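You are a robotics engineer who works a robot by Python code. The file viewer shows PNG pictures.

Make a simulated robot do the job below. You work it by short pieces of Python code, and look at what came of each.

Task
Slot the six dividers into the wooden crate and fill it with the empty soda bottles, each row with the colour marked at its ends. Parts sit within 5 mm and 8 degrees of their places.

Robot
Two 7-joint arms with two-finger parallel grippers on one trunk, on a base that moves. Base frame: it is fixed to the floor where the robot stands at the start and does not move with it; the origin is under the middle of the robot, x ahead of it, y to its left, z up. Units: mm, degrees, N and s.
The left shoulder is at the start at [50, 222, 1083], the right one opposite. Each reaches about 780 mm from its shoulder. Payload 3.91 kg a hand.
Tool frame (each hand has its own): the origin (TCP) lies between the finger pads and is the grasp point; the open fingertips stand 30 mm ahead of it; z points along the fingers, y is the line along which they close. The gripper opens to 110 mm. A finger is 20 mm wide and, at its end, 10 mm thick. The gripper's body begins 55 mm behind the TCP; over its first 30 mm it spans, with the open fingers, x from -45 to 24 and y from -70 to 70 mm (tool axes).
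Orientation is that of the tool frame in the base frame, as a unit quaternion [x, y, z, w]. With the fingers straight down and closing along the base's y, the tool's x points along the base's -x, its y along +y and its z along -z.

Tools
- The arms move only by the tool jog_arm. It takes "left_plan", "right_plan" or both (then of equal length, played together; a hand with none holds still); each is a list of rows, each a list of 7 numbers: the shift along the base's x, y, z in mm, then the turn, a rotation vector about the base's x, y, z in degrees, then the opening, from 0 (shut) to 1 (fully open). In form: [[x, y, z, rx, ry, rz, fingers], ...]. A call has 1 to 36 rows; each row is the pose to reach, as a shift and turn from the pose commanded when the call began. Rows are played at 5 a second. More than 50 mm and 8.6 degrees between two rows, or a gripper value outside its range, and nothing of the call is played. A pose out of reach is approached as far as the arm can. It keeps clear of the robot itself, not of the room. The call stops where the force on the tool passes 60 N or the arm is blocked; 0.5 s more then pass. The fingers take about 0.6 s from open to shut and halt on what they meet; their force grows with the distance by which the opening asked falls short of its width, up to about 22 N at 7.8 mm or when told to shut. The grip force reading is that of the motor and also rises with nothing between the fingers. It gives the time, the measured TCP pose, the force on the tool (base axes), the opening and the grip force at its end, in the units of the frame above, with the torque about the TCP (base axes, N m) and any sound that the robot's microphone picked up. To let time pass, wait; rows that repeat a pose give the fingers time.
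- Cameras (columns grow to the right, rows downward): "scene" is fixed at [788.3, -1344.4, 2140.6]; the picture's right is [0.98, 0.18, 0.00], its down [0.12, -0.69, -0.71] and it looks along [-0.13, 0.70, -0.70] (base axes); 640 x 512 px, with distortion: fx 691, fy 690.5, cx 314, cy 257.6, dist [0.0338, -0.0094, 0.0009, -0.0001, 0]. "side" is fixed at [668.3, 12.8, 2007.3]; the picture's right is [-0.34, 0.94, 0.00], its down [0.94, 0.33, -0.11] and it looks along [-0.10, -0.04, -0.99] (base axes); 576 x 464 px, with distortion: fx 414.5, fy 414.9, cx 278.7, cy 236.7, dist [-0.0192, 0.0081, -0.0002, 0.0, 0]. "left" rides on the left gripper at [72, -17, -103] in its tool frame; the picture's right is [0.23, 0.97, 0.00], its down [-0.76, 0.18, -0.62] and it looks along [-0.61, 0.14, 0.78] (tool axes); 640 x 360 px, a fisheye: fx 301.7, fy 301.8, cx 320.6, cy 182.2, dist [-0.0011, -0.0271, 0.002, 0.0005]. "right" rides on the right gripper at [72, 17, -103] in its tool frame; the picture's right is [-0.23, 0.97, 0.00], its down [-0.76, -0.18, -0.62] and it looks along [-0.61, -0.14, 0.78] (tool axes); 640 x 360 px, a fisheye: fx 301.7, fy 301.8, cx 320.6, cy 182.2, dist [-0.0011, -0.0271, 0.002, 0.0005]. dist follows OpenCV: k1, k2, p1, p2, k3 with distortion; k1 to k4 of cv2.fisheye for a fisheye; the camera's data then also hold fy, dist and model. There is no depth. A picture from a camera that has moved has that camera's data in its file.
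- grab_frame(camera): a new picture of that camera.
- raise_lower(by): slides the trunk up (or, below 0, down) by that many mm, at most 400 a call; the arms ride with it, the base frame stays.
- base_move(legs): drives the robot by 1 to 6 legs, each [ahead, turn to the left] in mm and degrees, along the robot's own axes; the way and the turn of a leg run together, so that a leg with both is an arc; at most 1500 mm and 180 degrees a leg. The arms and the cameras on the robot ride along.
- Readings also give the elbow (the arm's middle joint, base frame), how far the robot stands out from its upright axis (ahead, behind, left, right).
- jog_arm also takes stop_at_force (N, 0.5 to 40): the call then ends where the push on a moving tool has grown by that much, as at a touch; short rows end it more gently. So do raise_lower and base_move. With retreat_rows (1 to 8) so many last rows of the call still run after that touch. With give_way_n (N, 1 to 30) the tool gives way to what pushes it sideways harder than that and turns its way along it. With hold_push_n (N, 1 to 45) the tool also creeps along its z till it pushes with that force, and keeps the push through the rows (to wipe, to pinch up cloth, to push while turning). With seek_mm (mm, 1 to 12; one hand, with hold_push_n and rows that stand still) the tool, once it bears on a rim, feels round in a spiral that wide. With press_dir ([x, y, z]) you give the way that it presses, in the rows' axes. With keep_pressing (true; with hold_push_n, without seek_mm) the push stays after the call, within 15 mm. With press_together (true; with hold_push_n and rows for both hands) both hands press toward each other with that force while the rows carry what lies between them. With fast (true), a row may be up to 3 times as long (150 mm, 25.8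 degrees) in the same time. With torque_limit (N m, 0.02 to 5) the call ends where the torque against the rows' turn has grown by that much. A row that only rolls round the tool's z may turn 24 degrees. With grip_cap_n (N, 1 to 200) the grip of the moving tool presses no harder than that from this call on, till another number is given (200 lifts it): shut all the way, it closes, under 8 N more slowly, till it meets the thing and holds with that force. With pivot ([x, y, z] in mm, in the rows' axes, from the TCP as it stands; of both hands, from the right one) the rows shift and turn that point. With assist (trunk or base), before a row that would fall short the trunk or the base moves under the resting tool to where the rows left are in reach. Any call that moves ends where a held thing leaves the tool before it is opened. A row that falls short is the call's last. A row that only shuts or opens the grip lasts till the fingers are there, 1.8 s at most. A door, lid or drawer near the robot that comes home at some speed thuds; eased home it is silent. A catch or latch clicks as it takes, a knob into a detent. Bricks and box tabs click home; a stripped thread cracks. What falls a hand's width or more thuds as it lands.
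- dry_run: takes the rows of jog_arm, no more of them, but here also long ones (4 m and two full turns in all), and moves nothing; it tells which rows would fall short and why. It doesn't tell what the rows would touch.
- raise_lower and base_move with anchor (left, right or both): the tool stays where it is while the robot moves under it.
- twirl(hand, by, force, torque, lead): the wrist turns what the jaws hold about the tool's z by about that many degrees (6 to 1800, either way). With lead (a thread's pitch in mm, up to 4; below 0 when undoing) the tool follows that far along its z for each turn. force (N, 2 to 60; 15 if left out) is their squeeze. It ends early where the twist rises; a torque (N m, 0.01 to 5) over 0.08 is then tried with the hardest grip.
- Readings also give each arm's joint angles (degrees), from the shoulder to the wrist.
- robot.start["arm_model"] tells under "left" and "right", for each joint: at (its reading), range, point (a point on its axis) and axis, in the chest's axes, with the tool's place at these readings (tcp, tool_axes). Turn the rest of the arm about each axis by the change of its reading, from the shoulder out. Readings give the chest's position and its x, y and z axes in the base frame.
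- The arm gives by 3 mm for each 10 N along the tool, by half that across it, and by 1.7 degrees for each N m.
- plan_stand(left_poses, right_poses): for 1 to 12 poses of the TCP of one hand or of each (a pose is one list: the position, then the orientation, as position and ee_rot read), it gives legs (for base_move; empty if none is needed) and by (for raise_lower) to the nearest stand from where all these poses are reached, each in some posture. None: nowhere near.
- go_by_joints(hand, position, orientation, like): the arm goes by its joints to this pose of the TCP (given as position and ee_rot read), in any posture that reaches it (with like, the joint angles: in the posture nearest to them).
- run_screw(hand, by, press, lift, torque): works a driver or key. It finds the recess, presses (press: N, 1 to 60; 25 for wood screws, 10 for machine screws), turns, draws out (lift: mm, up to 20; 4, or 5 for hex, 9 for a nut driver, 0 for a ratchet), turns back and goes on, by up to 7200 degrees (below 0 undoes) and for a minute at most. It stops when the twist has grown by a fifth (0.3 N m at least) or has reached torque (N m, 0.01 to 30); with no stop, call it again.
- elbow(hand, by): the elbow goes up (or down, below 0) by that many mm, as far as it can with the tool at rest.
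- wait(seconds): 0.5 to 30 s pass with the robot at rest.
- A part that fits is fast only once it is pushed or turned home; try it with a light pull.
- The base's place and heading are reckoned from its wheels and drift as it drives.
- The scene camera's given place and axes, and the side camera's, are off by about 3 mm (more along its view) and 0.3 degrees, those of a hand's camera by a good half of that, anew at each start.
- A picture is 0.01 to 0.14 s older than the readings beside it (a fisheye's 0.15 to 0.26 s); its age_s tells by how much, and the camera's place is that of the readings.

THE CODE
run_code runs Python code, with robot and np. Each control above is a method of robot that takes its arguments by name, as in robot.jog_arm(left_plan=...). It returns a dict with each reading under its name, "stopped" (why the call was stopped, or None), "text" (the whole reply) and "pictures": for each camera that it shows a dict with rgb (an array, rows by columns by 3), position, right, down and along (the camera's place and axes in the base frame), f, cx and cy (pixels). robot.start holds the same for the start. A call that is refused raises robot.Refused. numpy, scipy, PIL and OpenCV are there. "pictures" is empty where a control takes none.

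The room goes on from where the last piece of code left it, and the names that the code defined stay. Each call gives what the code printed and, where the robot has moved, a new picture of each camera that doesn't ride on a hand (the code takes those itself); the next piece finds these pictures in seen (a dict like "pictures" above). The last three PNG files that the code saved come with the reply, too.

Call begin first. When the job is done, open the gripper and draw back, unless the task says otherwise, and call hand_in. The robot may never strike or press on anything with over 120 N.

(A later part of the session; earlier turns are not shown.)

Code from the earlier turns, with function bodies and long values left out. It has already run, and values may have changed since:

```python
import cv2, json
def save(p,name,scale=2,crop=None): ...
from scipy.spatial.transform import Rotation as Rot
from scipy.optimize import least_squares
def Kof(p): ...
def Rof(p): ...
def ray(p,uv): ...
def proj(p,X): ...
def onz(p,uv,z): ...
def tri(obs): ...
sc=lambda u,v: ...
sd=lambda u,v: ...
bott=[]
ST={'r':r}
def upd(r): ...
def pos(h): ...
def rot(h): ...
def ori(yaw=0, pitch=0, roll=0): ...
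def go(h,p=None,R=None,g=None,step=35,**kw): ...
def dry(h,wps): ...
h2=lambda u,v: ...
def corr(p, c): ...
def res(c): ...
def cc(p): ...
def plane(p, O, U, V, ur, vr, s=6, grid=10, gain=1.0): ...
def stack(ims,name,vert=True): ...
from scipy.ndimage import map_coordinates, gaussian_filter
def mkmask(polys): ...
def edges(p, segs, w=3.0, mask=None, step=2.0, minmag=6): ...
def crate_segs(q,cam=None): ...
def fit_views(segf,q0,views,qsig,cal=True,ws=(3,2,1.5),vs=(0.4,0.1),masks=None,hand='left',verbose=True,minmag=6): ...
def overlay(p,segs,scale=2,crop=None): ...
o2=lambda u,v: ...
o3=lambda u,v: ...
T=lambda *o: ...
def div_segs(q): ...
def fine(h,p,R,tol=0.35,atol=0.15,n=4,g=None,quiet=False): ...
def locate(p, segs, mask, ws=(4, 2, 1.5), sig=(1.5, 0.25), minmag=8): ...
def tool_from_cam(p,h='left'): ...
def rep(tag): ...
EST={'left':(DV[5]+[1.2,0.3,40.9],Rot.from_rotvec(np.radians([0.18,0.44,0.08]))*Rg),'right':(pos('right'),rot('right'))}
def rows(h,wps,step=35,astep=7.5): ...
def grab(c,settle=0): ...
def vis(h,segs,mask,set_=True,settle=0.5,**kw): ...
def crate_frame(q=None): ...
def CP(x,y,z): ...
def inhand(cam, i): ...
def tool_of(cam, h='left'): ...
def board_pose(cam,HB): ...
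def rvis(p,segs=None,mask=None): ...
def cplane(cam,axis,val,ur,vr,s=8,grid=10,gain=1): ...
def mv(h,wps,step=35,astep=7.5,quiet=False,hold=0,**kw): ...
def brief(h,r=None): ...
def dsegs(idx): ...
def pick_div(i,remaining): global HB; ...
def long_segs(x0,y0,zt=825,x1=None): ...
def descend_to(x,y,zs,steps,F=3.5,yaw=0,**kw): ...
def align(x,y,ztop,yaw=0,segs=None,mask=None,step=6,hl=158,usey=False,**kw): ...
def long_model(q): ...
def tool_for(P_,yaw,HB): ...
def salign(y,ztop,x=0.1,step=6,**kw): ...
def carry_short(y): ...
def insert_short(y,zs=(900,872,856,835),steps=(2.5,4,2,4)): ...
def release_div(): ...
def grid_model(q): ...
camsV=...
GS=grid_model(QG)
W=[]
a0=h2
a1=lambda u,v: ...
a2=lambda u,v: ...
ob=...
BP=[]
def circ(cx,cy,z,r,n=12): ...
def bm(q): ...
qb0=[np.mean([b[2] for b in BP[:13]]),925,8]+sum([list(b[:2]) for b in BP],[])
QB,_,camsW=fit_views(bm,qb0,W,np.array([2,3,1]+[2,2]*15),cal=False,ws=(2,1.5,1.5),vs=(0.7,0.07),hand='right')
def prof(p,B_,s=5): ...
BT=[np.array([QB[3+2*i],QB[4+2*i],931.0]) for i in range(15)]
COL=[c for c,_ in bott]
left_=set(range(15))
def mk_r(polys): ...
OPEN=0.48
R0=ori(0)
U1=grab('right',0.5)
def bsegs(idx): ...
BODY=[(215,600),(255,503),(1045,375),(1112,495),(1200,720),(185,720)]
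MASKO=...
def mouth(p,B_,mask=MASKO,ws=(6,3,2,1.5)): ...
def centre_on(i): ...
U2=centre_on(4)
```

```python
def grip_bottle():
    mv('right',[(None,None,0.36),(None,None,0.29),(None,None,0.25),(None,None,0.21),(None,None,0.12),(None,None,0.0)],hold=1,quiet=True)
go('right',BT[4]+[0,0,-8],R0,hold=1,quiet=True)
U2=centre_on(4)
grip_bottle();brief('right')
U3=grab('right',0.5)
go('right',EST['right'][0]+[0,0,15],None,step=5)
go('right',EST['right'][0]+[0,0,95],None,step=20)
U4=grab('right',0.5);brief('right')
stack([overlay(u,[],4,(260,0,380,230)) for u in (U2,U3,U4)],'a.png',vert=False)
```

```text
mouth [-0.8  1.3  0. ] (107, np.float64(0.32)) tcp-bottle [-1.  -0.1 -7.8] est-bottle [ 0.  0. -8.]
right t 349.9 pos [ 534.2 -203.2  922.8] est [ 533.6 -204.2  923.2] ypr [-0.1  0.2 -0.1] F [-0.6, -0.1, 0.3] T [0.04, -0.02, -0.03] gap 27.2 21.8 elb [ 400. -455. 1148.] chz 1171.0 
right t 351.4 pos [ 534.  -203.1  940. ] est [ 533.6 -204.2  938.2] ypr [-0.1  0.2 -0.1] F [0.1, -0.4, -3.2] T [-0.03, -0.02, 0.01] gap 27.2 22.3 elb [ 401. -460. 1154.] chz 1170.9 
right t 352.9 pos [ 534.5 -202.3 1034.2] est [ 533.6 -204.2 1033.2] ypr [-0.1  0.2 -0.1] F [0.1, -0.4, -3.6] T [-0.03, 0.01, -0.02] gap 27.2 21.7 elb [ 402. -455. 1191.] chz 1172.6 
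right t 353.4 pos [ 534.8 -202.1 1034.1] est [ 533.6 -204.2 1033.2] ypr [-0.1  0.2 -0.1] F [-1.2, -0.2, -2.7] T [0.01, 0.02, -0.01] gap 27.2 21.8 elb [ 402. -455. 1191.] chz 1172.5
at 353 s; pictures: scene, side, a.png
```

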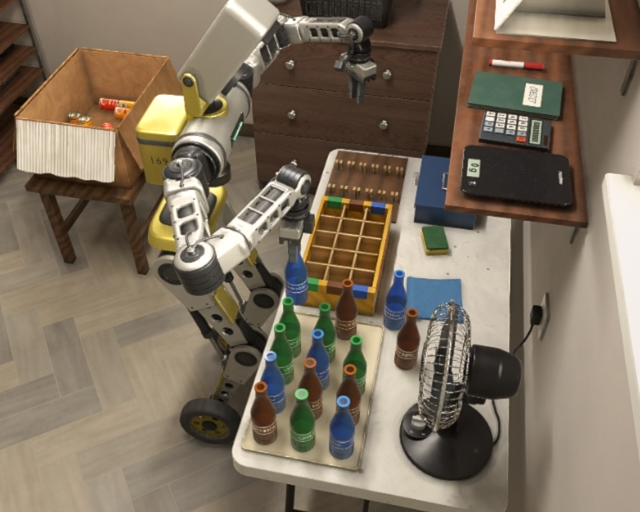

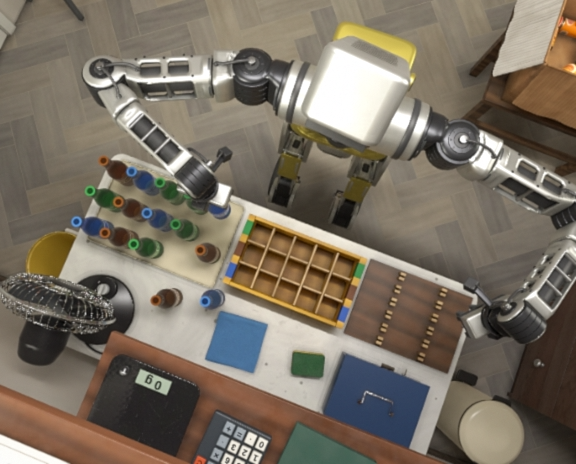

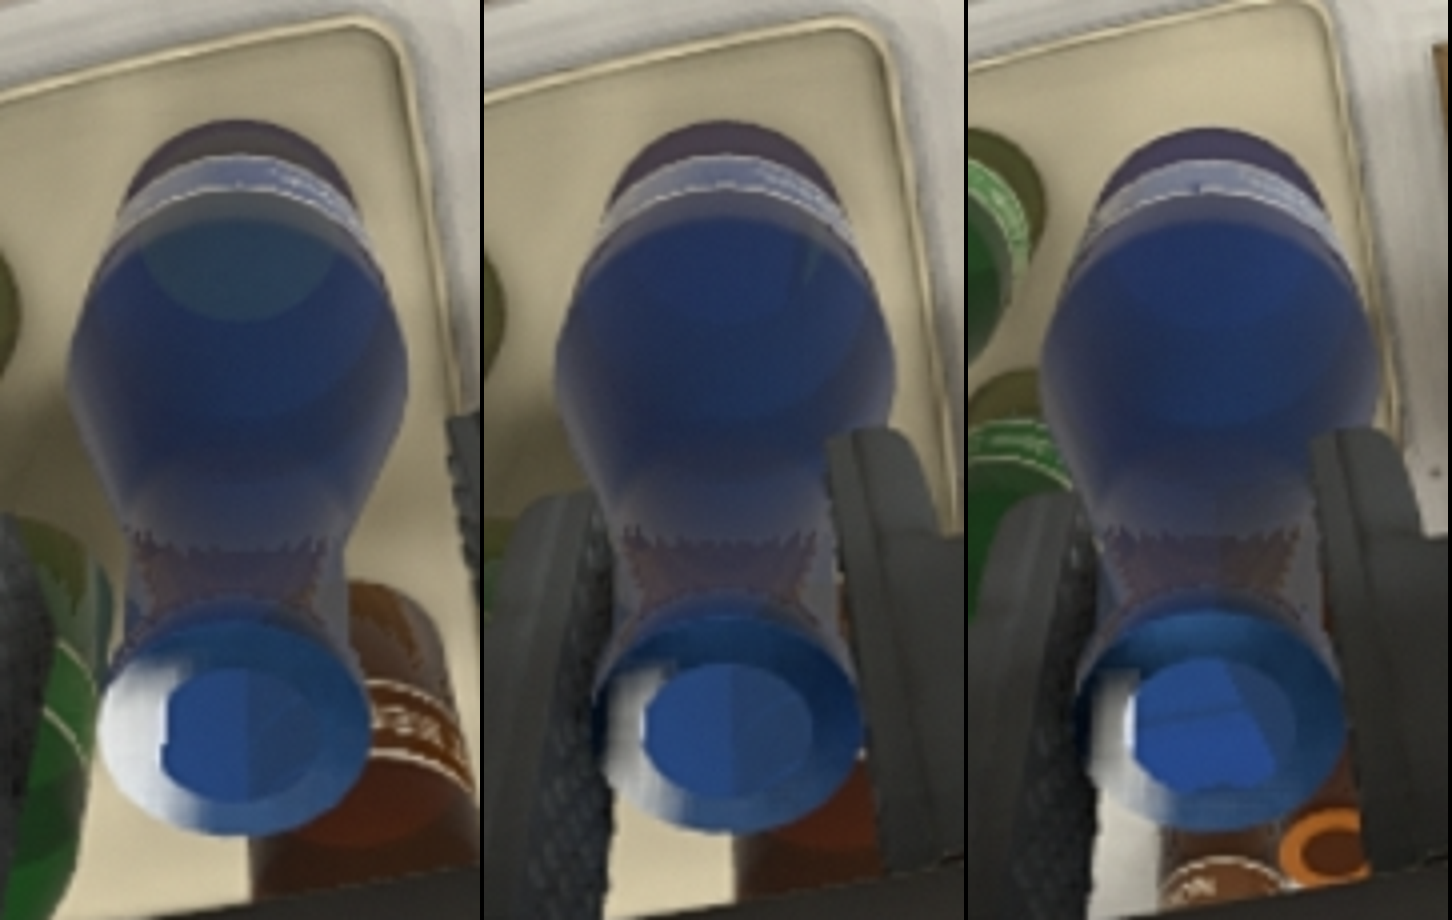

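```python
def ring_obs(cam,c,r,az0,span=75,w=4,ridge=False,n=25):
    img=cam['rgb'].astype(float);out=[]
    for a in np.radians(az0+np.linspace(-span,span,n)):
        X=np.array([c[0]+r*np.cos(a),c[1]+r*np.sin(a),c[2]]);u,u2=proj(cam,[X,X+0.1*np.array([-np.sin(a),np.cos(a),0])])
        g=(u2-u)/np.linalg.norm(u2-u);nr=np.array([-g[1],g[0]]);s=np.arange(-w-1,w+1.01,.25);pts=u+s[:,None]*nr
        pr=np.stack([map_coordinates(img[...,k],[pts[:,1],pts[:,0]],order=1,mode='nearest') for k in range(3)],1)
        if ridge:
            v=pr.min(1);gr=v[4:-4]-0.5*(v[8:]+v[:-8])
        else: gr=np.linalg.norm(pr[8:]-pr[:-8],axis=1)/2
        ss=s[4:-4];k=int(np.argmax(gr))
        if gr[k]<4 or k in(0,len(gr)-1): continue
        lo=hi=k
        while lo>0 and gr[lo-1]>0.6*gr[k]: lo-=1
        while hi<len(gr)-1 and gr[hi+1]>0.6*gr[k]: hi+=1
        ww=gr[lo:hi+1]-0.6*gr[k];out.append((a,u+(ww*ss[lo:hi+1]).sum()/ww.sum()*nr,nr))
    return out
def ring_fit(cam,c0,r,ridge=False,ws=(4,2,1.5),span=70):
    c=np.array(c0,float);d=cam['position']-c;az=np.degrees(np.arctan2(d[1],d[0]))
    for w in ws:
        E=ring_obs(cam,c,r,az,span,w,ridge)
        if len(E)<6: return c,(len(E),9)
        a=np.array([e[0] for e in E]);uv=np.array([e[1] for e in E]);nr=np.array([e[2] for e in E])
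        def f(y):
            X=np.c_[y[0]+r*np.cos(a),y[1]+r*np.sin(a),np.full(len(a),c[2])]
            d=((proj(cam,X)-uv)*nr).sum(1)/0.4;return np.sign(d)*np.sqrt(np.log1p(d*d))
        s=least_squares(f,c[:2]);c[:2]=s.x
    return c,(len(E),round(s.cost/len(E),2))
for nm,u,dz in(('U2',U2,0),('U3',U3,0),('U4',U4,110)):
    cam=cc(u);top=np.array([u['tcp'][0]+1,u['tcp'][1],u['tcp'][2]+7.8])
    m,c=mouth(u,top);print(nm,'mouth',(m-u['tcp']).round(2),c)
    for h,r,rd in((186,27.7,False),(152,28,True),(123,28,True)):
        b,c=ring_fit(cam,top-[0,0,h],r,rd,ws=(4,2,1.5) if not rd else (3,2,1.5));print('   ',h,(b-u['tcp']).round(2),c)
cam=cc(U2);top=np.array([U2['tcp'][0]+1,U2['tcp'][1],U2['tcp'][2]+7.8])
stack([overlay(cam,circ(*(top-[0,0,186]),27.7,24)+circ(*(top-[0,0,152]),28,24)+circ(*(top-[0,0,123]),28,24),8,(260,10,380,110))],'a.png')
```

```text
U2 mouth [1.  0.1 7.8] (106, np.float64(0.31))
    186 [   0.7   -0.2 -178.2] (25, np.float64(0.04))
    152 [   3.2   -0.8 -144.2] (24, np.float64(0.2))
    123 [   3.1   -0.3 -115.2] (19, np.float64(0.42))
U3 mouth [0.6 0.9 7.8] (129, np.float64(0.27))
    186 [   0.2    0.1 -178.2] (25, np.float64(0.06))
    152 [   2.7   -0.2 -144.2] (25, np.float64(0.23))
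    123 [   2.8    1.  -115.2] (22, np.float64(0.38))
U4 mouth [-0.1  0.9  7.8] (121, np.float64(0.41))
    186 [   2.     0.1 -178.2] (25, np.float64(0.06))
    152 [   3.9   -0.2 -144.2] (22, np.float64(0.16))
    123 [   3.5    0.8 -115.2] (23, np.float64(0.42))
at 353 s; pictures: a.png
```

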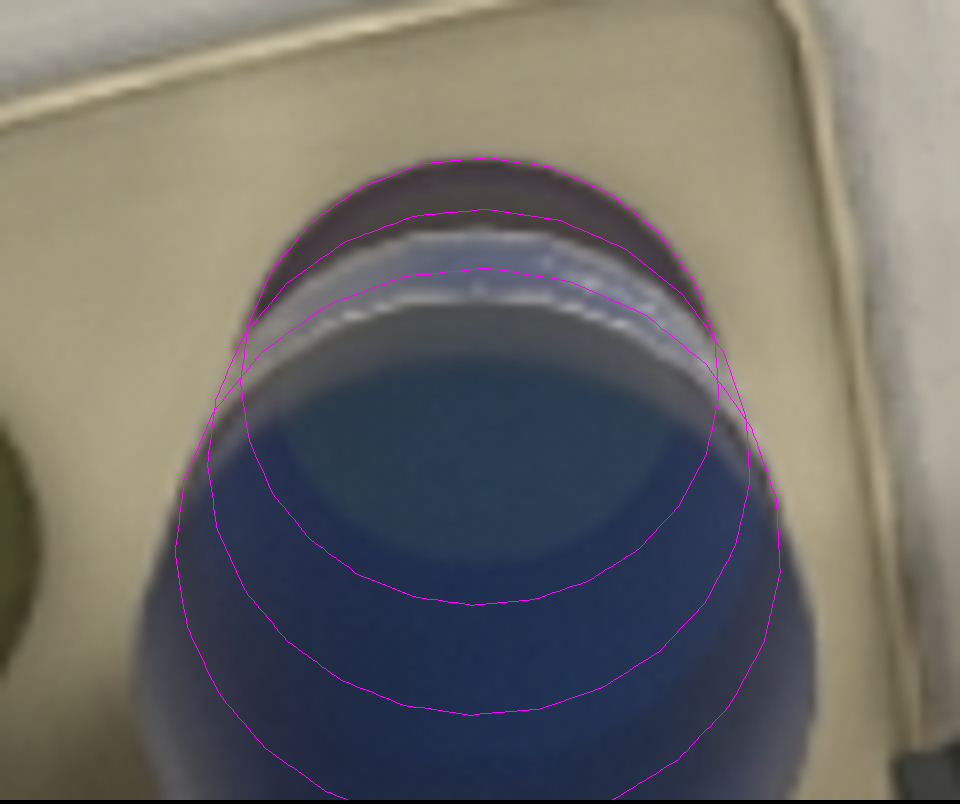

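```python
MASKB=mkmask([BODY,[(420,485),(450,380),(505,285),(545,245),(548,170),(578,82),(640,52),(702,82),(732,170),(740,205),(770,262),(810,330),(850,405)]])
PROF=[(0,13.3),(8,13.3),(40,13.5),(55,17),(70,22),(85,26.5),(97,28),(120,28),(145,28),(170,28),(188,28)]
placed={}
def bottle_mask(cam,tops,base):
    m=(base*255).astype(np.uint8);a=np.linspace(0,2*np.pi,16,endpoint=False)
    for t in tops:
        rings=[proj(cam,np.c_[t[0]+(r+3)*np.cos(a),t[1]+(r+3)*np.sin(a),np.full(16,t[2]-h)]) for h,r in PROF if t[2]-h>815]
        for A,B_ in zip(rings[:-1],rings[1:]):
            cv2.fillConvexPoly(m,cv2.convexHull(np.vstack([A,B_]).astype(np.int32)),0)
    return m>0
ROWX={'green':-64.7,'brown':0.5,'blue':65.2};COLY=[-130.4,-66,-1.4,63.5,129.3]
ZF=746.7;BH=190
def hang(p,prev=None,quiet=False):
    # top and base of the held bottle in the tool frame
    cam=cc(p);t,R=p['tcp'],p['R']
    g_top=t+R.apply(prev[0] if prev else [0,0,-8]);g_b=t+R.apply(prev[1] if prev else [0,0,178])
    b,c=ring_fit(cam,g_b,27.7,False,ws=(4,2,1.5) if prev is None else (2.5,1.5));b=b+R.apply([-0.3,0.3,0])
    top=g_top.copy()
    if prev is None:
        m,c2=mouth(p,g_top,MASKBM,ws=(3,2,1.5));top=m
    out=(R.inv().apply(top-t),R.inv().apply(b-t))
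    if not quiet: print(' hang top',out[0].round(1),'base',out[1].round(1),c)
    return out,c
MASKBM=mkmask([BODY])
def bvis(set_=True):
    global HG
    p=grab('right',0.5)
    m=bottle_mask(cc(p),list(placed.values())+[BT[i] for i in left_],MASKB)
    x,cam,c=locate(p,GS,m,sig=(1.2,0.1),ws=(3,2,1.5),minmag=6)
    t=p['tcp']+x[:3];R=Rot.from_rotvec(np.radians(x[3:]))*p['R']
    hg,c2=hang(p,HG,quiet=True);dd=hg[1]-HG[1]
    used=c2[0]>=15 and c2[1]<0.2
    if used: HG=hg
    o,Rz=crate_frame()
    print(' vis-est',(t-EST['right'][0]).round(1),'vis-cam',x[:3].round(1),c,'| base shift',dd[:2].round(1),c2,'used' if used else 'kept','| base',Rz.inv().apply(t+R.apply(HG[1])-o).round(1),'top',Rz.inv().apply(t+R.apply(HG[0])-o).round(1))
    if set_: EST['right']=(t,R)
    return cam
def tool_for_bottle(xy,zb,Rn):
    # zb: height of the bottle's underside; the base arc lies 4 mm above it
    ax=Rn.apply(HG[0]-HG[1]);ax/=np.linalg.norm(ax)
    rv=np.cross(ax,[0,0,1.]);R=Rot.from_rotvec(rv)*Rn
    return CP(xy[0],xy[1],zb+4)-R.apply(HG[1]),R
left_.discard(4)
HG,_=hang(U4)
cell=(ROWX['blue'],COLY[4])
tp,tR=tool_for_bottle(cell,852,R0)
mv('right',[(np.array([600,-100,tp[2]]),tR),(tp,tR)],step=22)
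c=bvis()
tp,tR=tool_for_bottle(cell,838,R0);go('right',tp,tR,step=5,quiet=True)
c=bvis()
stack([overlay(c,GS,2,(0,0,640,250))],'a.png')
```

```text
hang top [ 0.2  1.  -8. ] base [ -3.    0.7 178. ] (25, np.float64(0.06))
right t 357.9 pos [ 697.3  178.1 1034.8] est [ 693.3  177.  1034. ] ypr [-0.2  1.1 -0. ] F [-0.5, -0.5, -2.7] T [-0.01, 0.01, 0.0] gap 27.2 21.4 elb [ 558.  -77. 1202.] chz 1172.5 
 vis-est [ 2.9 -0.2 -0.3] vis-cam [ 1.5  0.8 -0. ] (791, np.float64(0.06)) | base shift [ 0.2 -0.2] (20, np.float64(0.12)) used | base [ 67.  128.7 855.7] top [  68.1  129.2 1041.8]
 vis-est [-0.6  0.5  0. ] vis-cam [ 1.3 -0.1 -0.3] (820, np.float64(0.05)) | base shift [0.1 0.1] (19, np.float64(0.02)) used | base [ 64.8 129.7 842. ] top [  64.6  129.8 1028.1]
at 360 s; pictures: scene, side, a.png
```

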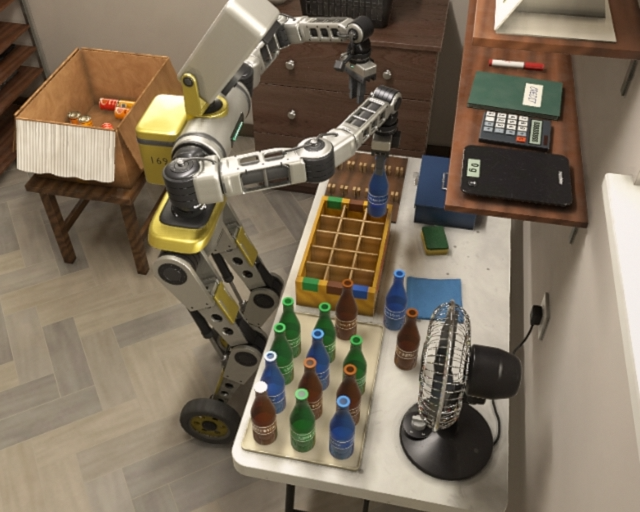

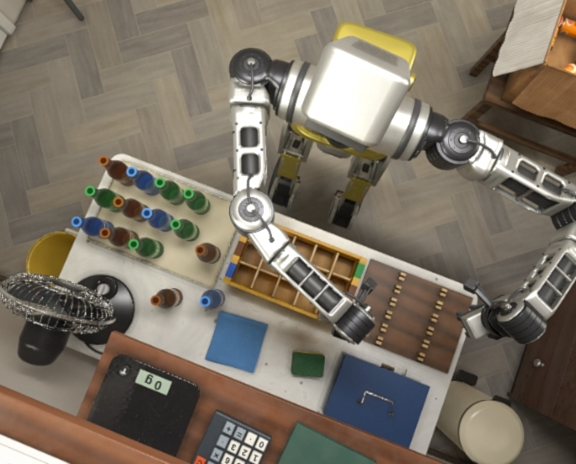

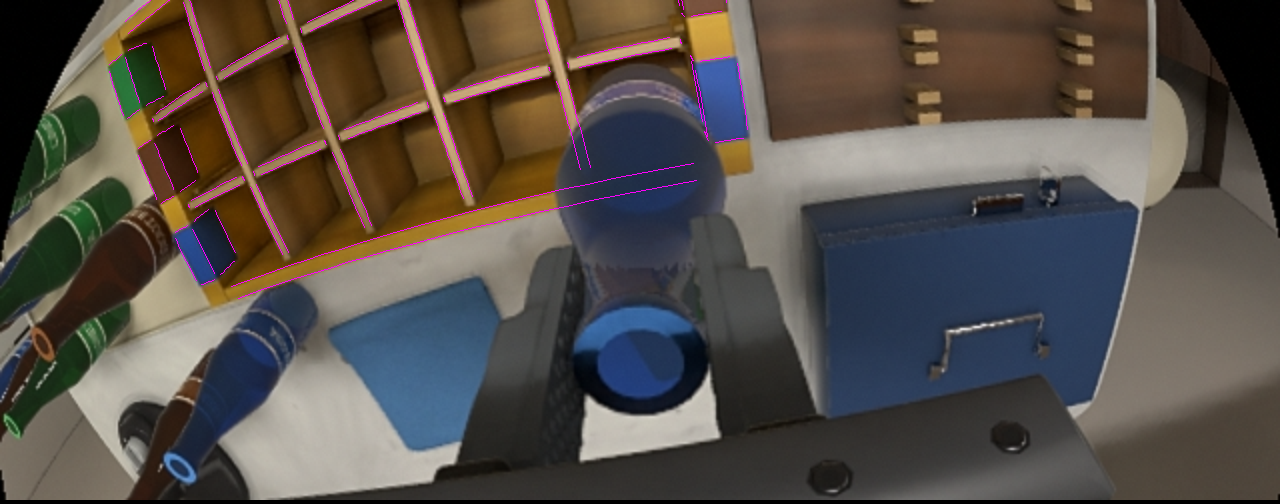

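```python
def lower_in(cell,Rn):
    for zb,st in((815,3),(775,5),(754,5)):
        tp,tR=tool_for_bottle(cell,zb,Rn);r=go('right',tp,tR,step=st,stop_at_force=5,quiet=True)
        if r['stopped']: return False
        if zb>760: bvis()
        print('   z',zb,'F',ST['r']['right_contact_force'],ST['r']['right_ft_torque'])
    tp,tR=tool_for_bottle(cell,738,Rn);r=go('right',tp,tR,step=1.2,stop_at_force=4,quiet=True)
    zb=(pos('right')+EST['right'][1].apply(HG[1]))[2]-4
    print('underside at',zb.round(1));return bool(r['stopped']) and zb<752
ok=lower_in(cell,R0);print(ok)
upd(robot.wait(seconds=0.5));brief('right')
U5=grab('right');stack([overlay(U5,GS,2,(0,0,640,250))],'a.png')
```

```text
vis-est [-0.5 -0.3 -0. ] vis-cam [ 0.3  0.2 -0.1] (851, np.float64(0.06)) | base shift [0.3 0.3] (17, np.float64(0.25)) kept | base [ 65.  128.8 819. ] top [  64.7  129.  1005.1]
   z 815 F [0.6, -0.1, -2.9] [0.06, 0.02, -0.02]
 vis-est [-0.7  0.2 -0. ] vis-cam [ 1.2  0.4 -1. ] (871, np.float64(0.08)) | base shift [-0.7  0.1] (19, np.float64(0.48)) kept | base [ 64.3 130.8 779. ] top [ 64.5 129.4 965. ]
   z 775 F [0.0, -0.3, -2.9] [0.01, -0.02, 0.02]
   z 754 F [-0.1, -1.1, -2.9] [0.01, -0.01, -0.01]
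right t 368.9 pos [694.1 177.4 929.7] est [693.3 177.  929.7] ypr [0.  0.8 0.1] F [0.2, 0.3, -2.8] T [0.01, -0.01, -0.01] gap 27.2 21.4 elb [ 560.  -75. 1147.] chz 1172.5 STOP stopped in row 10 (right hand): the force on the tool changed by as much as was asked; the commanded pose now 
underside at 747.7
True
right t 369.4 pos [694.2 177.4 929.7] est [693.3 177.  929.7] ypr [0.  0.8 0.1] F [0.3, 0.2, -3.0] T [0.02, -0.01, 0.0] gap 27.2 21.2 elb [ 560.  -75. 1147.] chz 1172.5
at 369 s; pictures: scene, side, a.png
```

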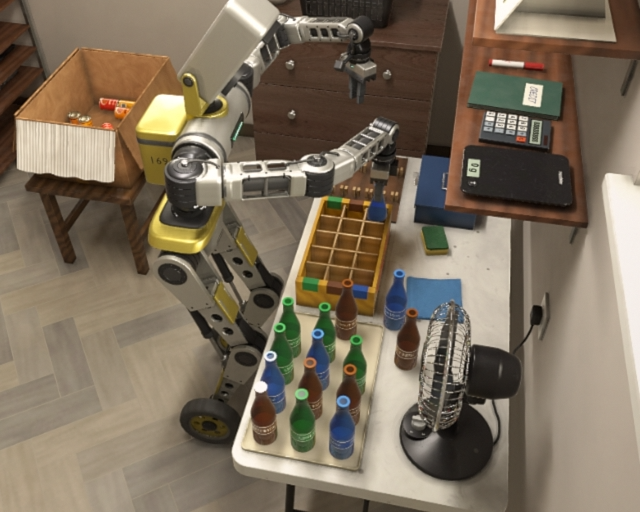

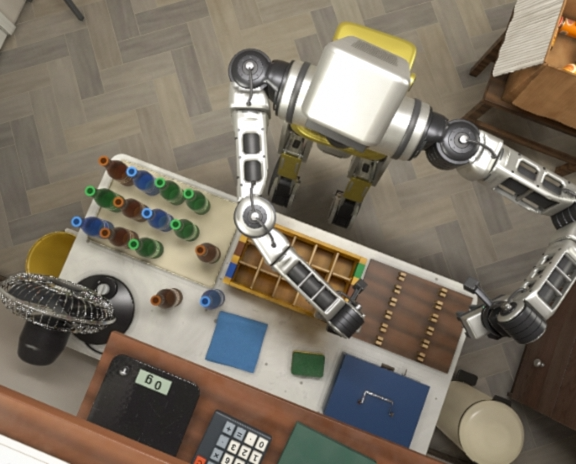

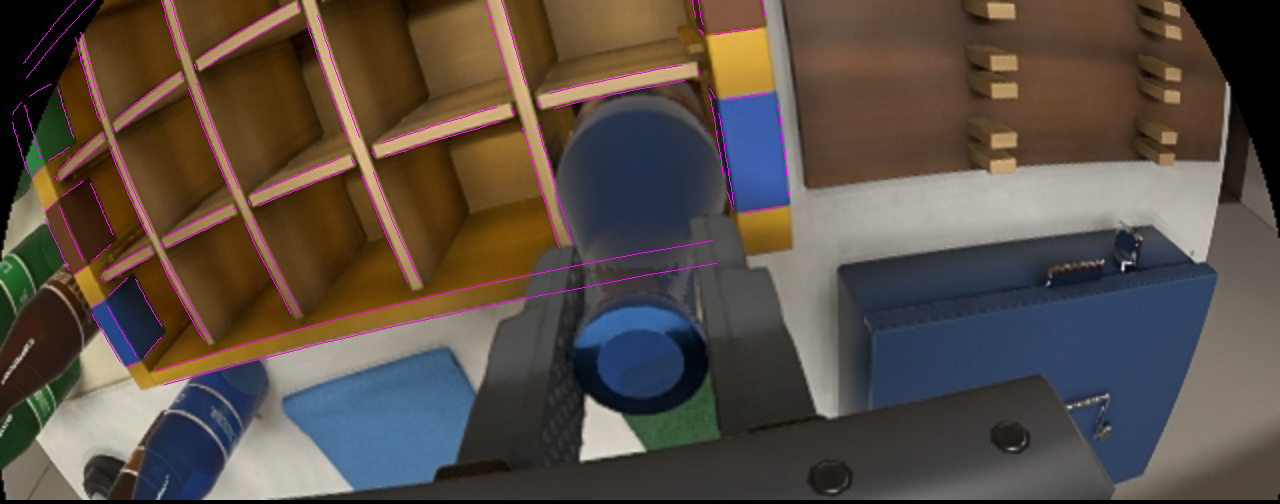

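```python
def release_bottle(i,cell):
    go('right',EST['right'][0]+[0,0,-1.3],None,hold=1,quiet=True);f=ST['r']['right_contact_force']
    mv('right',[(None,None,0.2),(None,None,0.27),(None,None,0.35),(None,None,OPEN)],hold=1,quiet=True)
    r=go('right',EST['right'][0]+[0,0,75],None,step=20,quiet=True)
    top=CP(cell[0],cell[1],ZF+BH);placed[i]=top
    p=grab('right',0.5);x,cam,c=locate(p,GS,bottle_mask(cc(p),list(placed.values())+[BT[k] for k in left_],MASKO),sig=(1.2,0.1),ws=(3,2,1.5),minmag=6)
    m,c2=mouth(cam,top);o,Rz=crate_frame()
    print('released',i,COL[i],'F before',f,'mouth off',Rz.inv().apply(m-top).round(1),c2,'crate fit',x[:3].round(1),c)
    return cam
def pick_bottle(i,Rn=R0,lift=110,via=None):
    global HG
    z=max(EST['right'][0][2],1000)
    wp=[(np.r_[v,z],None) for v in (via or [])]
    mv('right',wp+[(np.r_[BT[i][:2],z],Rn,OPEN),(BT[i]+[0,0,45],Rn,None,15)],step=35,quiet=True)
    centre_on(i)
    r=go('right',BT[i]+[0,0,-8],Rn,step=12,stop_at_force=4,quiet=True)
    if r['stopped']: raise Exception('blocked')
    centre_on(i)
    if np.abs(EST['right'][0]-BT[i])[:2].max()>0.8:
        go('right',BT[i]+[0,0,-8],Rn,hold=1,quiet=True);centre_on(i)
    dz=EST['right'][0][2]-BT[i][2]
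    grip_bottle()
    go('right',EST['right'][0]+[0,0,12],None,step=4,quiet=True)
    left_.discard(i)
    if lift>12: go('right',EST['right'][0]+[0,0,lift-12],None,step=20,quiet=True)
    p=grab('right',0.5);brief('right')
    if not(24<ST['r']['right_finger_gap']<30 and ST['r']['right_contact_force'][2]<-1.3): raise Exception('grip?')
    HG,c=hang(p)
    if c[0]<15 or c[1]>0.25: raise Exception('hang fit')
    return p
def carry_place(i,col,via,Rn=R0,step=22):
    cell=(ROWX[COL[i]],COLY[col])
    tp,tR=tool_for_bottle(cell,852,Rn)
    mv('right',[(np.r_[v,tp[2]],tR) for v in via]+[(tp,tR)],step=step,quiet=True)
    if ST['r']['stopped']: raise Exception('stopped')
    bvis()
    for k in range(3):
        tp,tR=tool_for_bottle(cell,838-k,Rn);go('right',tp,tR,step=5,quiet=True);c=bvis()
        t,R=EST['right'];e=(t+R.apply(HG[1])-CP(*cell,0))[:2]
        if np.abs(e).max()<1.0: break
    if not lower_in(cell,Rn): raise Exception('not down')
    return c,release_bottle(i,cell)
c0=release_bottle(4,cell)
p=pick_bottle(9)
c1,c2=carry_place(9,4,[CP(0,-160,0)[:2]])
stack([overlay(c,[],2,(0,0,640,250)) for c in (c0,c1,c2)],'a.png')
```

```text
released 4 blue F before [0.0, -1.2, 0.2] mouth off [ 1.2 -0.2  0. ] (92, np.float64(0.17)) crate fit [ 1.4 -0.9  0.6] (908, np.float64(0.07))
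 mouth [0.1 1.1 0. ] (98, np.float64(0.16)) tcp-bottle [-0.2 -0.2 44.1] est-bottle [ 0. -0. 45.]
 mouth [0.  0.2 0.1] (128, np.float64(0.24)) tcp-bottle [ 0.3 -1.1 -8.8] est-bottle [ 0.  0. -8.]
 mouth [-1.1 -0.2  0.1] (127, np.float64(0.23)) tcp-bottle [ 0.1 -0.1 -7.6] est-bottle [ 0.  0. -8.]
right t 385.5 pos [ 663.1 -203.2 1034.4] est [ 661.8 -203.5 1033.4] ypr [-0.   0.1 -0.1] F [0.2, 0.3, -2.1] T [-0.03, 0.0, 0.0] gap 27.2 21.4 elb [ 468. -415. 1193.] chz 1172.8 
 hang top [ 0.4  0.9 -8. ] base [ -0.8   0.8 178. ] (25, np.float64(0.05))
 vis-est [ 0.6  0.9 -0.3] vis-cam [ 0.9 -0.4  0. ] (934, np.float64(0.06)) | base shift [ 0.3 -0. ] (19, np.float64(0.17)) used | base [  1.6 129.9 855.7] top [   1.1  130.2 1041.8]
 vis-est [-0.8  0.3 -0.8] vis-cam [ 0.3 -0.4  0.6] (955, np.float64(0.06)) | base shift [ 0.1 -0.1] (18, np.float64(0.13)) used | base [ -0.7 128.9 841.2] top [  -0.3  129.6 1027.3]
 vis-est [0.3 0.4 0.5] vis-cam [ 0.8 -0.1  0.7] (957, np.float64(0.06)) | base shift [-0.   0.1] (20, np.float64(0.16)) used | base [  0.4 129.3 841.5] top [   0.8  129.8 1027.5]
 vis-est [ 1.7 -0.5  0.6] vis-cam [ 0.6  0.1 -0.1] (1014, np.float64(0.07)) | base shift [ 0. -0.] (14, np.float64(0.23)) kept | base [  1.5 129.8 819.6] top [   2.3  128.8 1005.7]
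   z 815 F [-0.3, 0.2, -3.4] [0.01, -0.02, 0.04]
 vis-est [-1.  -0.5 -0.1] vis-cam [ 0.9 -0.1 -0.6] (1040, np.float64(0.08)) | base shift [-0.   0.4] (19, np.float64(0.29)) kept | base [  0.4 128.8 778.9] top [ -0.6 128.7 964.9]
   z 775 F [0.3, -0.4, -3.1] [-0.01, 0.0, -0.04]
   z 754 F [0.5, -0.3, -1.7] [0.0, -0.01, 0.01]
right t 401.7 pos [629.5 180.5 929. ] est [628.9 178.6 929. ] ypr [-0.3  0.5 -0. ] F [-0.1, -0.4, -2.2] T [0.03, 0.0, 0.0] gap 27.0 20.9 elb [ 570. -101. 1153.] chz 1172.8 STOP stopped in row 9 (right hand): the force on the tool changed by as much as was asked; the commanded pose now l
underside at 747.0
released 9 brown F before [-0.6, 0.8, 2.0] mouth off [-0.7 -0.1  0. ] (88, np.float64(0.16)) crate fit [ 0.8  0.2 -0.7] (1070, np.float64(0.08))
at 406 s; pictures: scene, side, a.png
```

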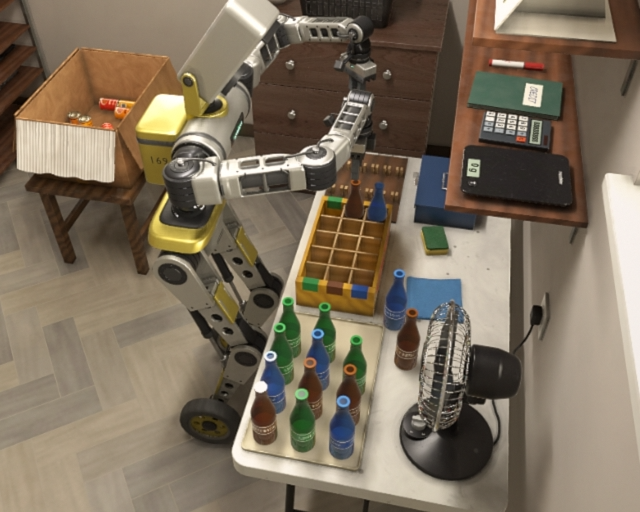

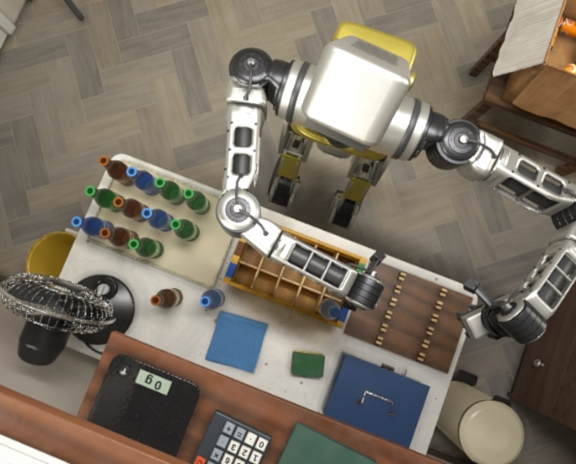

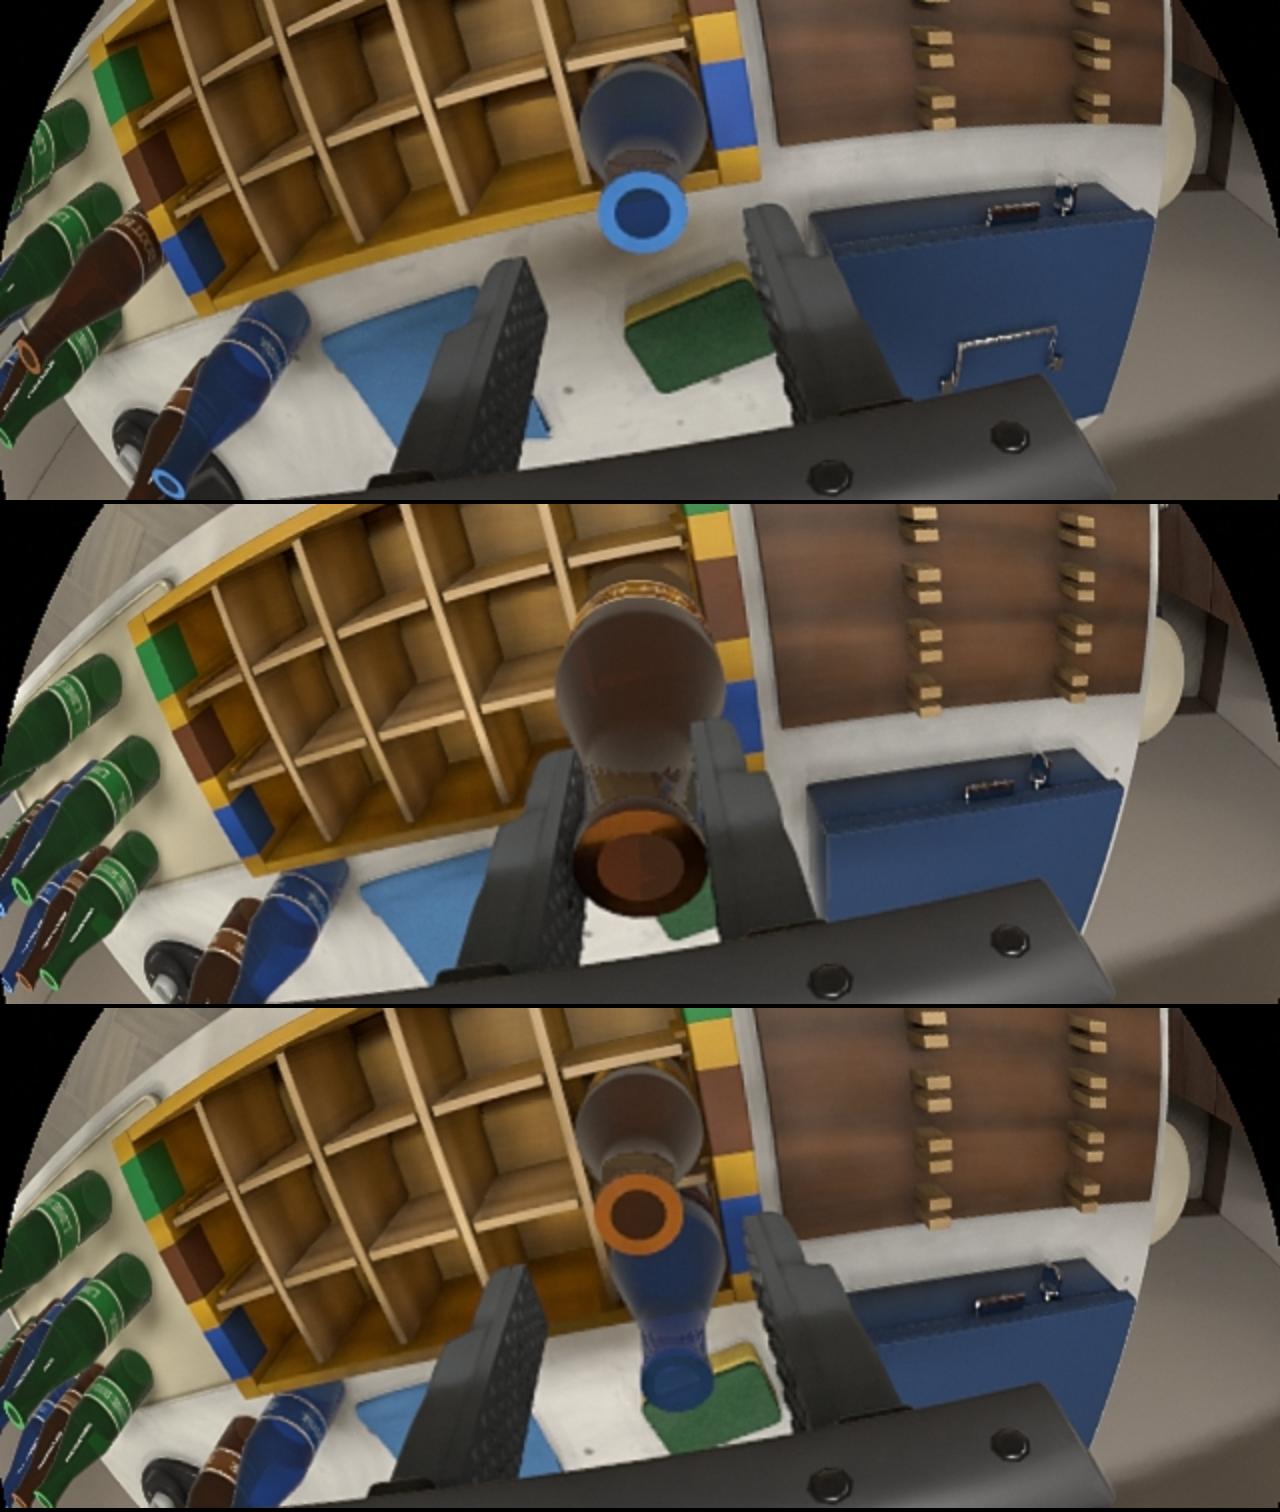

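```python
dry('right',[(CP(-65,-160,1034),R0),(CP(-65,130,1034),R0),(CP(-65,130,928),R0)])
p=pick_bottle(3)
c1,c2=carry_place(3,4,[CP(-65,-200,0)[:2]])
stack([overlay(c,[],2,(0,0,640,250)) for c in (c1,c2)],'a.png')
```

```text
every row is in reach
 mouth [0. 0. 0.] (96, np.float64(0.15)) tcp-bottle [-0.9 -0.2 44.9] est-bottle [ 0. -0. 45.]
 mouth [-0.4  1.   0.1] (121, np.float64(0.28)) tcp-bottle [-0.1  0.5 -7.8] est-bottle [ 0.  0. -8.]
right t 418.4 pos [ 531.5 -285.4 1035. ] est [ 532.5 -285.7 1033.2] ypr [ 0.2 -0.2 -0. ] F [0.4, -0.3, -2.1] T [0.01, 0.01, 0.02] gap 26.9 21.6 elb [ 321. -480. 1181.] chz 1174.5 
 hang top [ 0.1  0.9 -8. ] base [  0.1   0.7 178. ] (25, np.float64(0.04))
 vis-est [ 1.5  0.8 -0.2] vis-cam [ 1.  -0.1 -0.8] (782, np.float64(0.08)) | base shift [ 0.1 -0.2] (19, np.float64(0.21)) kept | base [-63.5 130.2 855.8] top [ -63.2  130.2 1041.8]
 vis-est [ 1.1 -0.1  0.7] vis-cam [ 1.2 -0.9  0.1] (791, np.float64(0.08)) | base shift [-1.6  2.8] (12, np.float64(0.35)) kept | base [-64.1 129.3 842.7] top [ -63.6  129.3 1028.7]
 vis-est [-1.1 -0.1 -0.4] vis-cam [ 1.9  0.1 -0.1] (799, np.float64(0.08)) | base shift [0.3 0.2] (20, np.float64(0.45)) kept | base [-66.2 129.3 818.6] top [ -65.8  129.2 1004.7]
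   z 815 F [-0.1, 0.8, -2.2] [0.0, 0.0, -0.01]
 vis-est [-0.6  0.1  0. ] vis-cam [ 1.4 -0.1  0.7] (817, np.float64(0.08)) | base shift [0.6 0.2] (19, np.float64(0.26)) kept | base [-65.7 129.4 779. ] top [-65.3 129.4 965.1]
   z 775 F [0.2, 0.0, -3.6] [-0.03, 0.0, 0.03]
   z 754 F [-0.4, -0.3, -3.1] [0.01, 0.01, 0.02]
right t 434.0 pos [563.3 180.6 929.6] est [563.5 180.2 929.6] ypr [ 0.1 -0.6  0.2] F [-0.4, 0.5, -2.9] T [-0.02, 0.02, -0.01] gap 26.9 21.4 elb [ 572. -105. 1162.] chz 1171.0 STOP stopped in row 9 (right hand): the force on the tool changed by as much as was asked; the commanded pose now l
underside at 747.6
released 3 green F before [0.6, -0.1, 0.1] mouth off [ 1.3 -0.8  0. ] (87, np.float64(0.16)) crate fit [ 0.5 -0.7 -1.2] (910, np.float64(0.09))
at 438 s; pictures: scene, side, a.png
```

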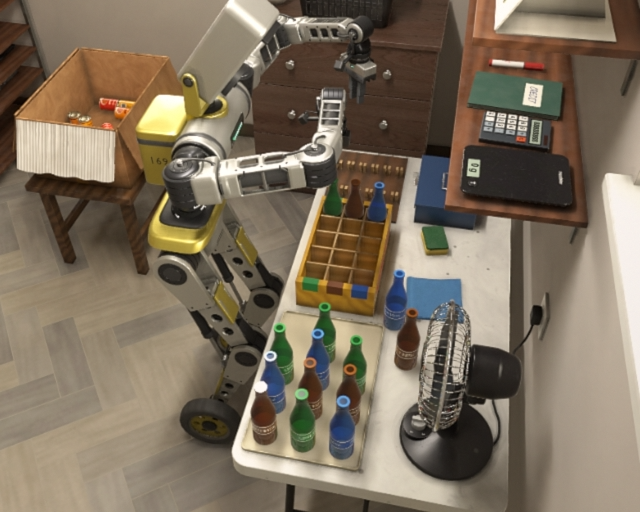

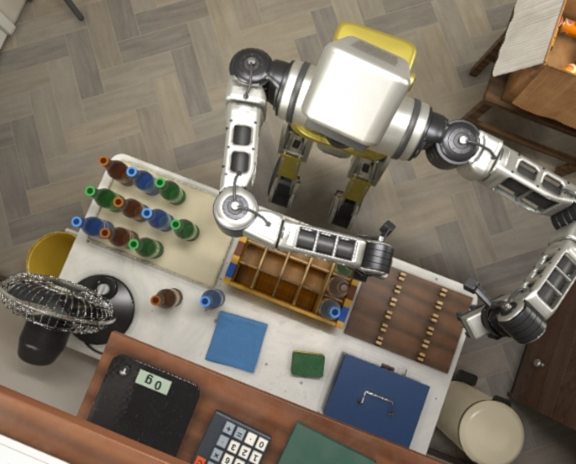

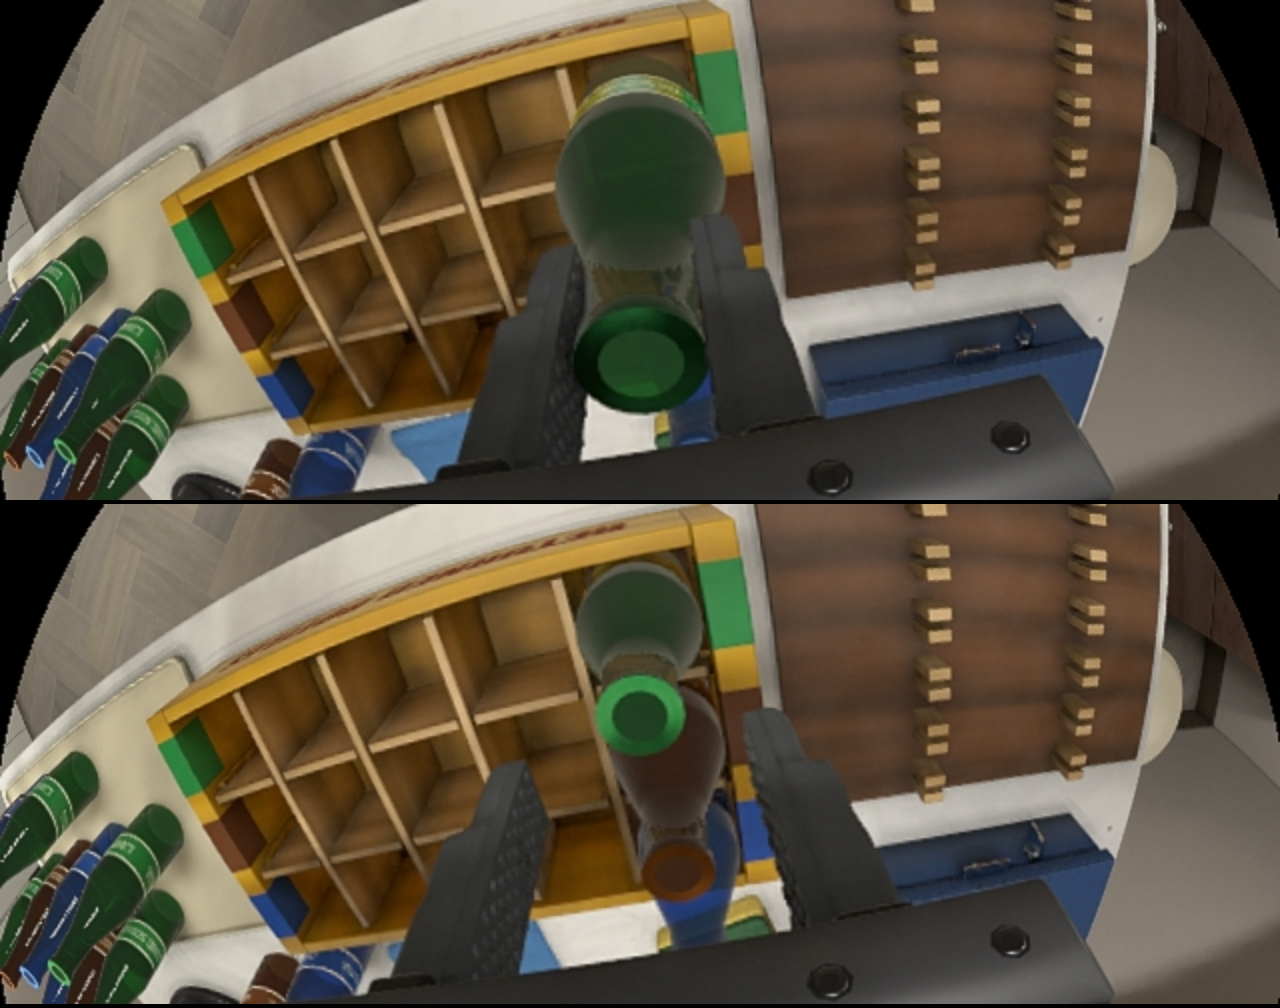

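```python
dry('right',[((640,-150,1020),R0),((700,-230,1020),ori(0,-60))])
mv('right',[((640,-150,1020),R0,1.0),((700,-230,1020),ori(0,-60))],step=30);F1=grab('right',0.5)
go('right',(700,-330,1020),ori(0,-60));F2=grab('right',0.5)
stack([overlay(c,[],2,(0,0,640,300)) for c in (F1,F2)],'a.png')
```

```text
every row is in reach
right t 442.2 pos [ 699.3 -228.4 1020.4] est [ 700. -230. 1020.] ypr [ -0.4 -60.7   0.6] F [-0.8, 0.3, 0.8] T [-0.01, 0.01, 0.01] gap 109.9 0.0 elb [ 377. -469. 1160.] chz 1173.9 
right t 443.7 pos [ 697.7 -330.1 1020.8] est [ 700. -330. 1020.] ypr [ -0.2 -60.5   0.4] F [0.7, 0.2, -0.5] T [-0.01, 0.01, -0.02] gap 109.9 0.1 elb [ 292. -481. 1172.] chz 1173.9
at 444 s; pictures: scene, side, a.png
```

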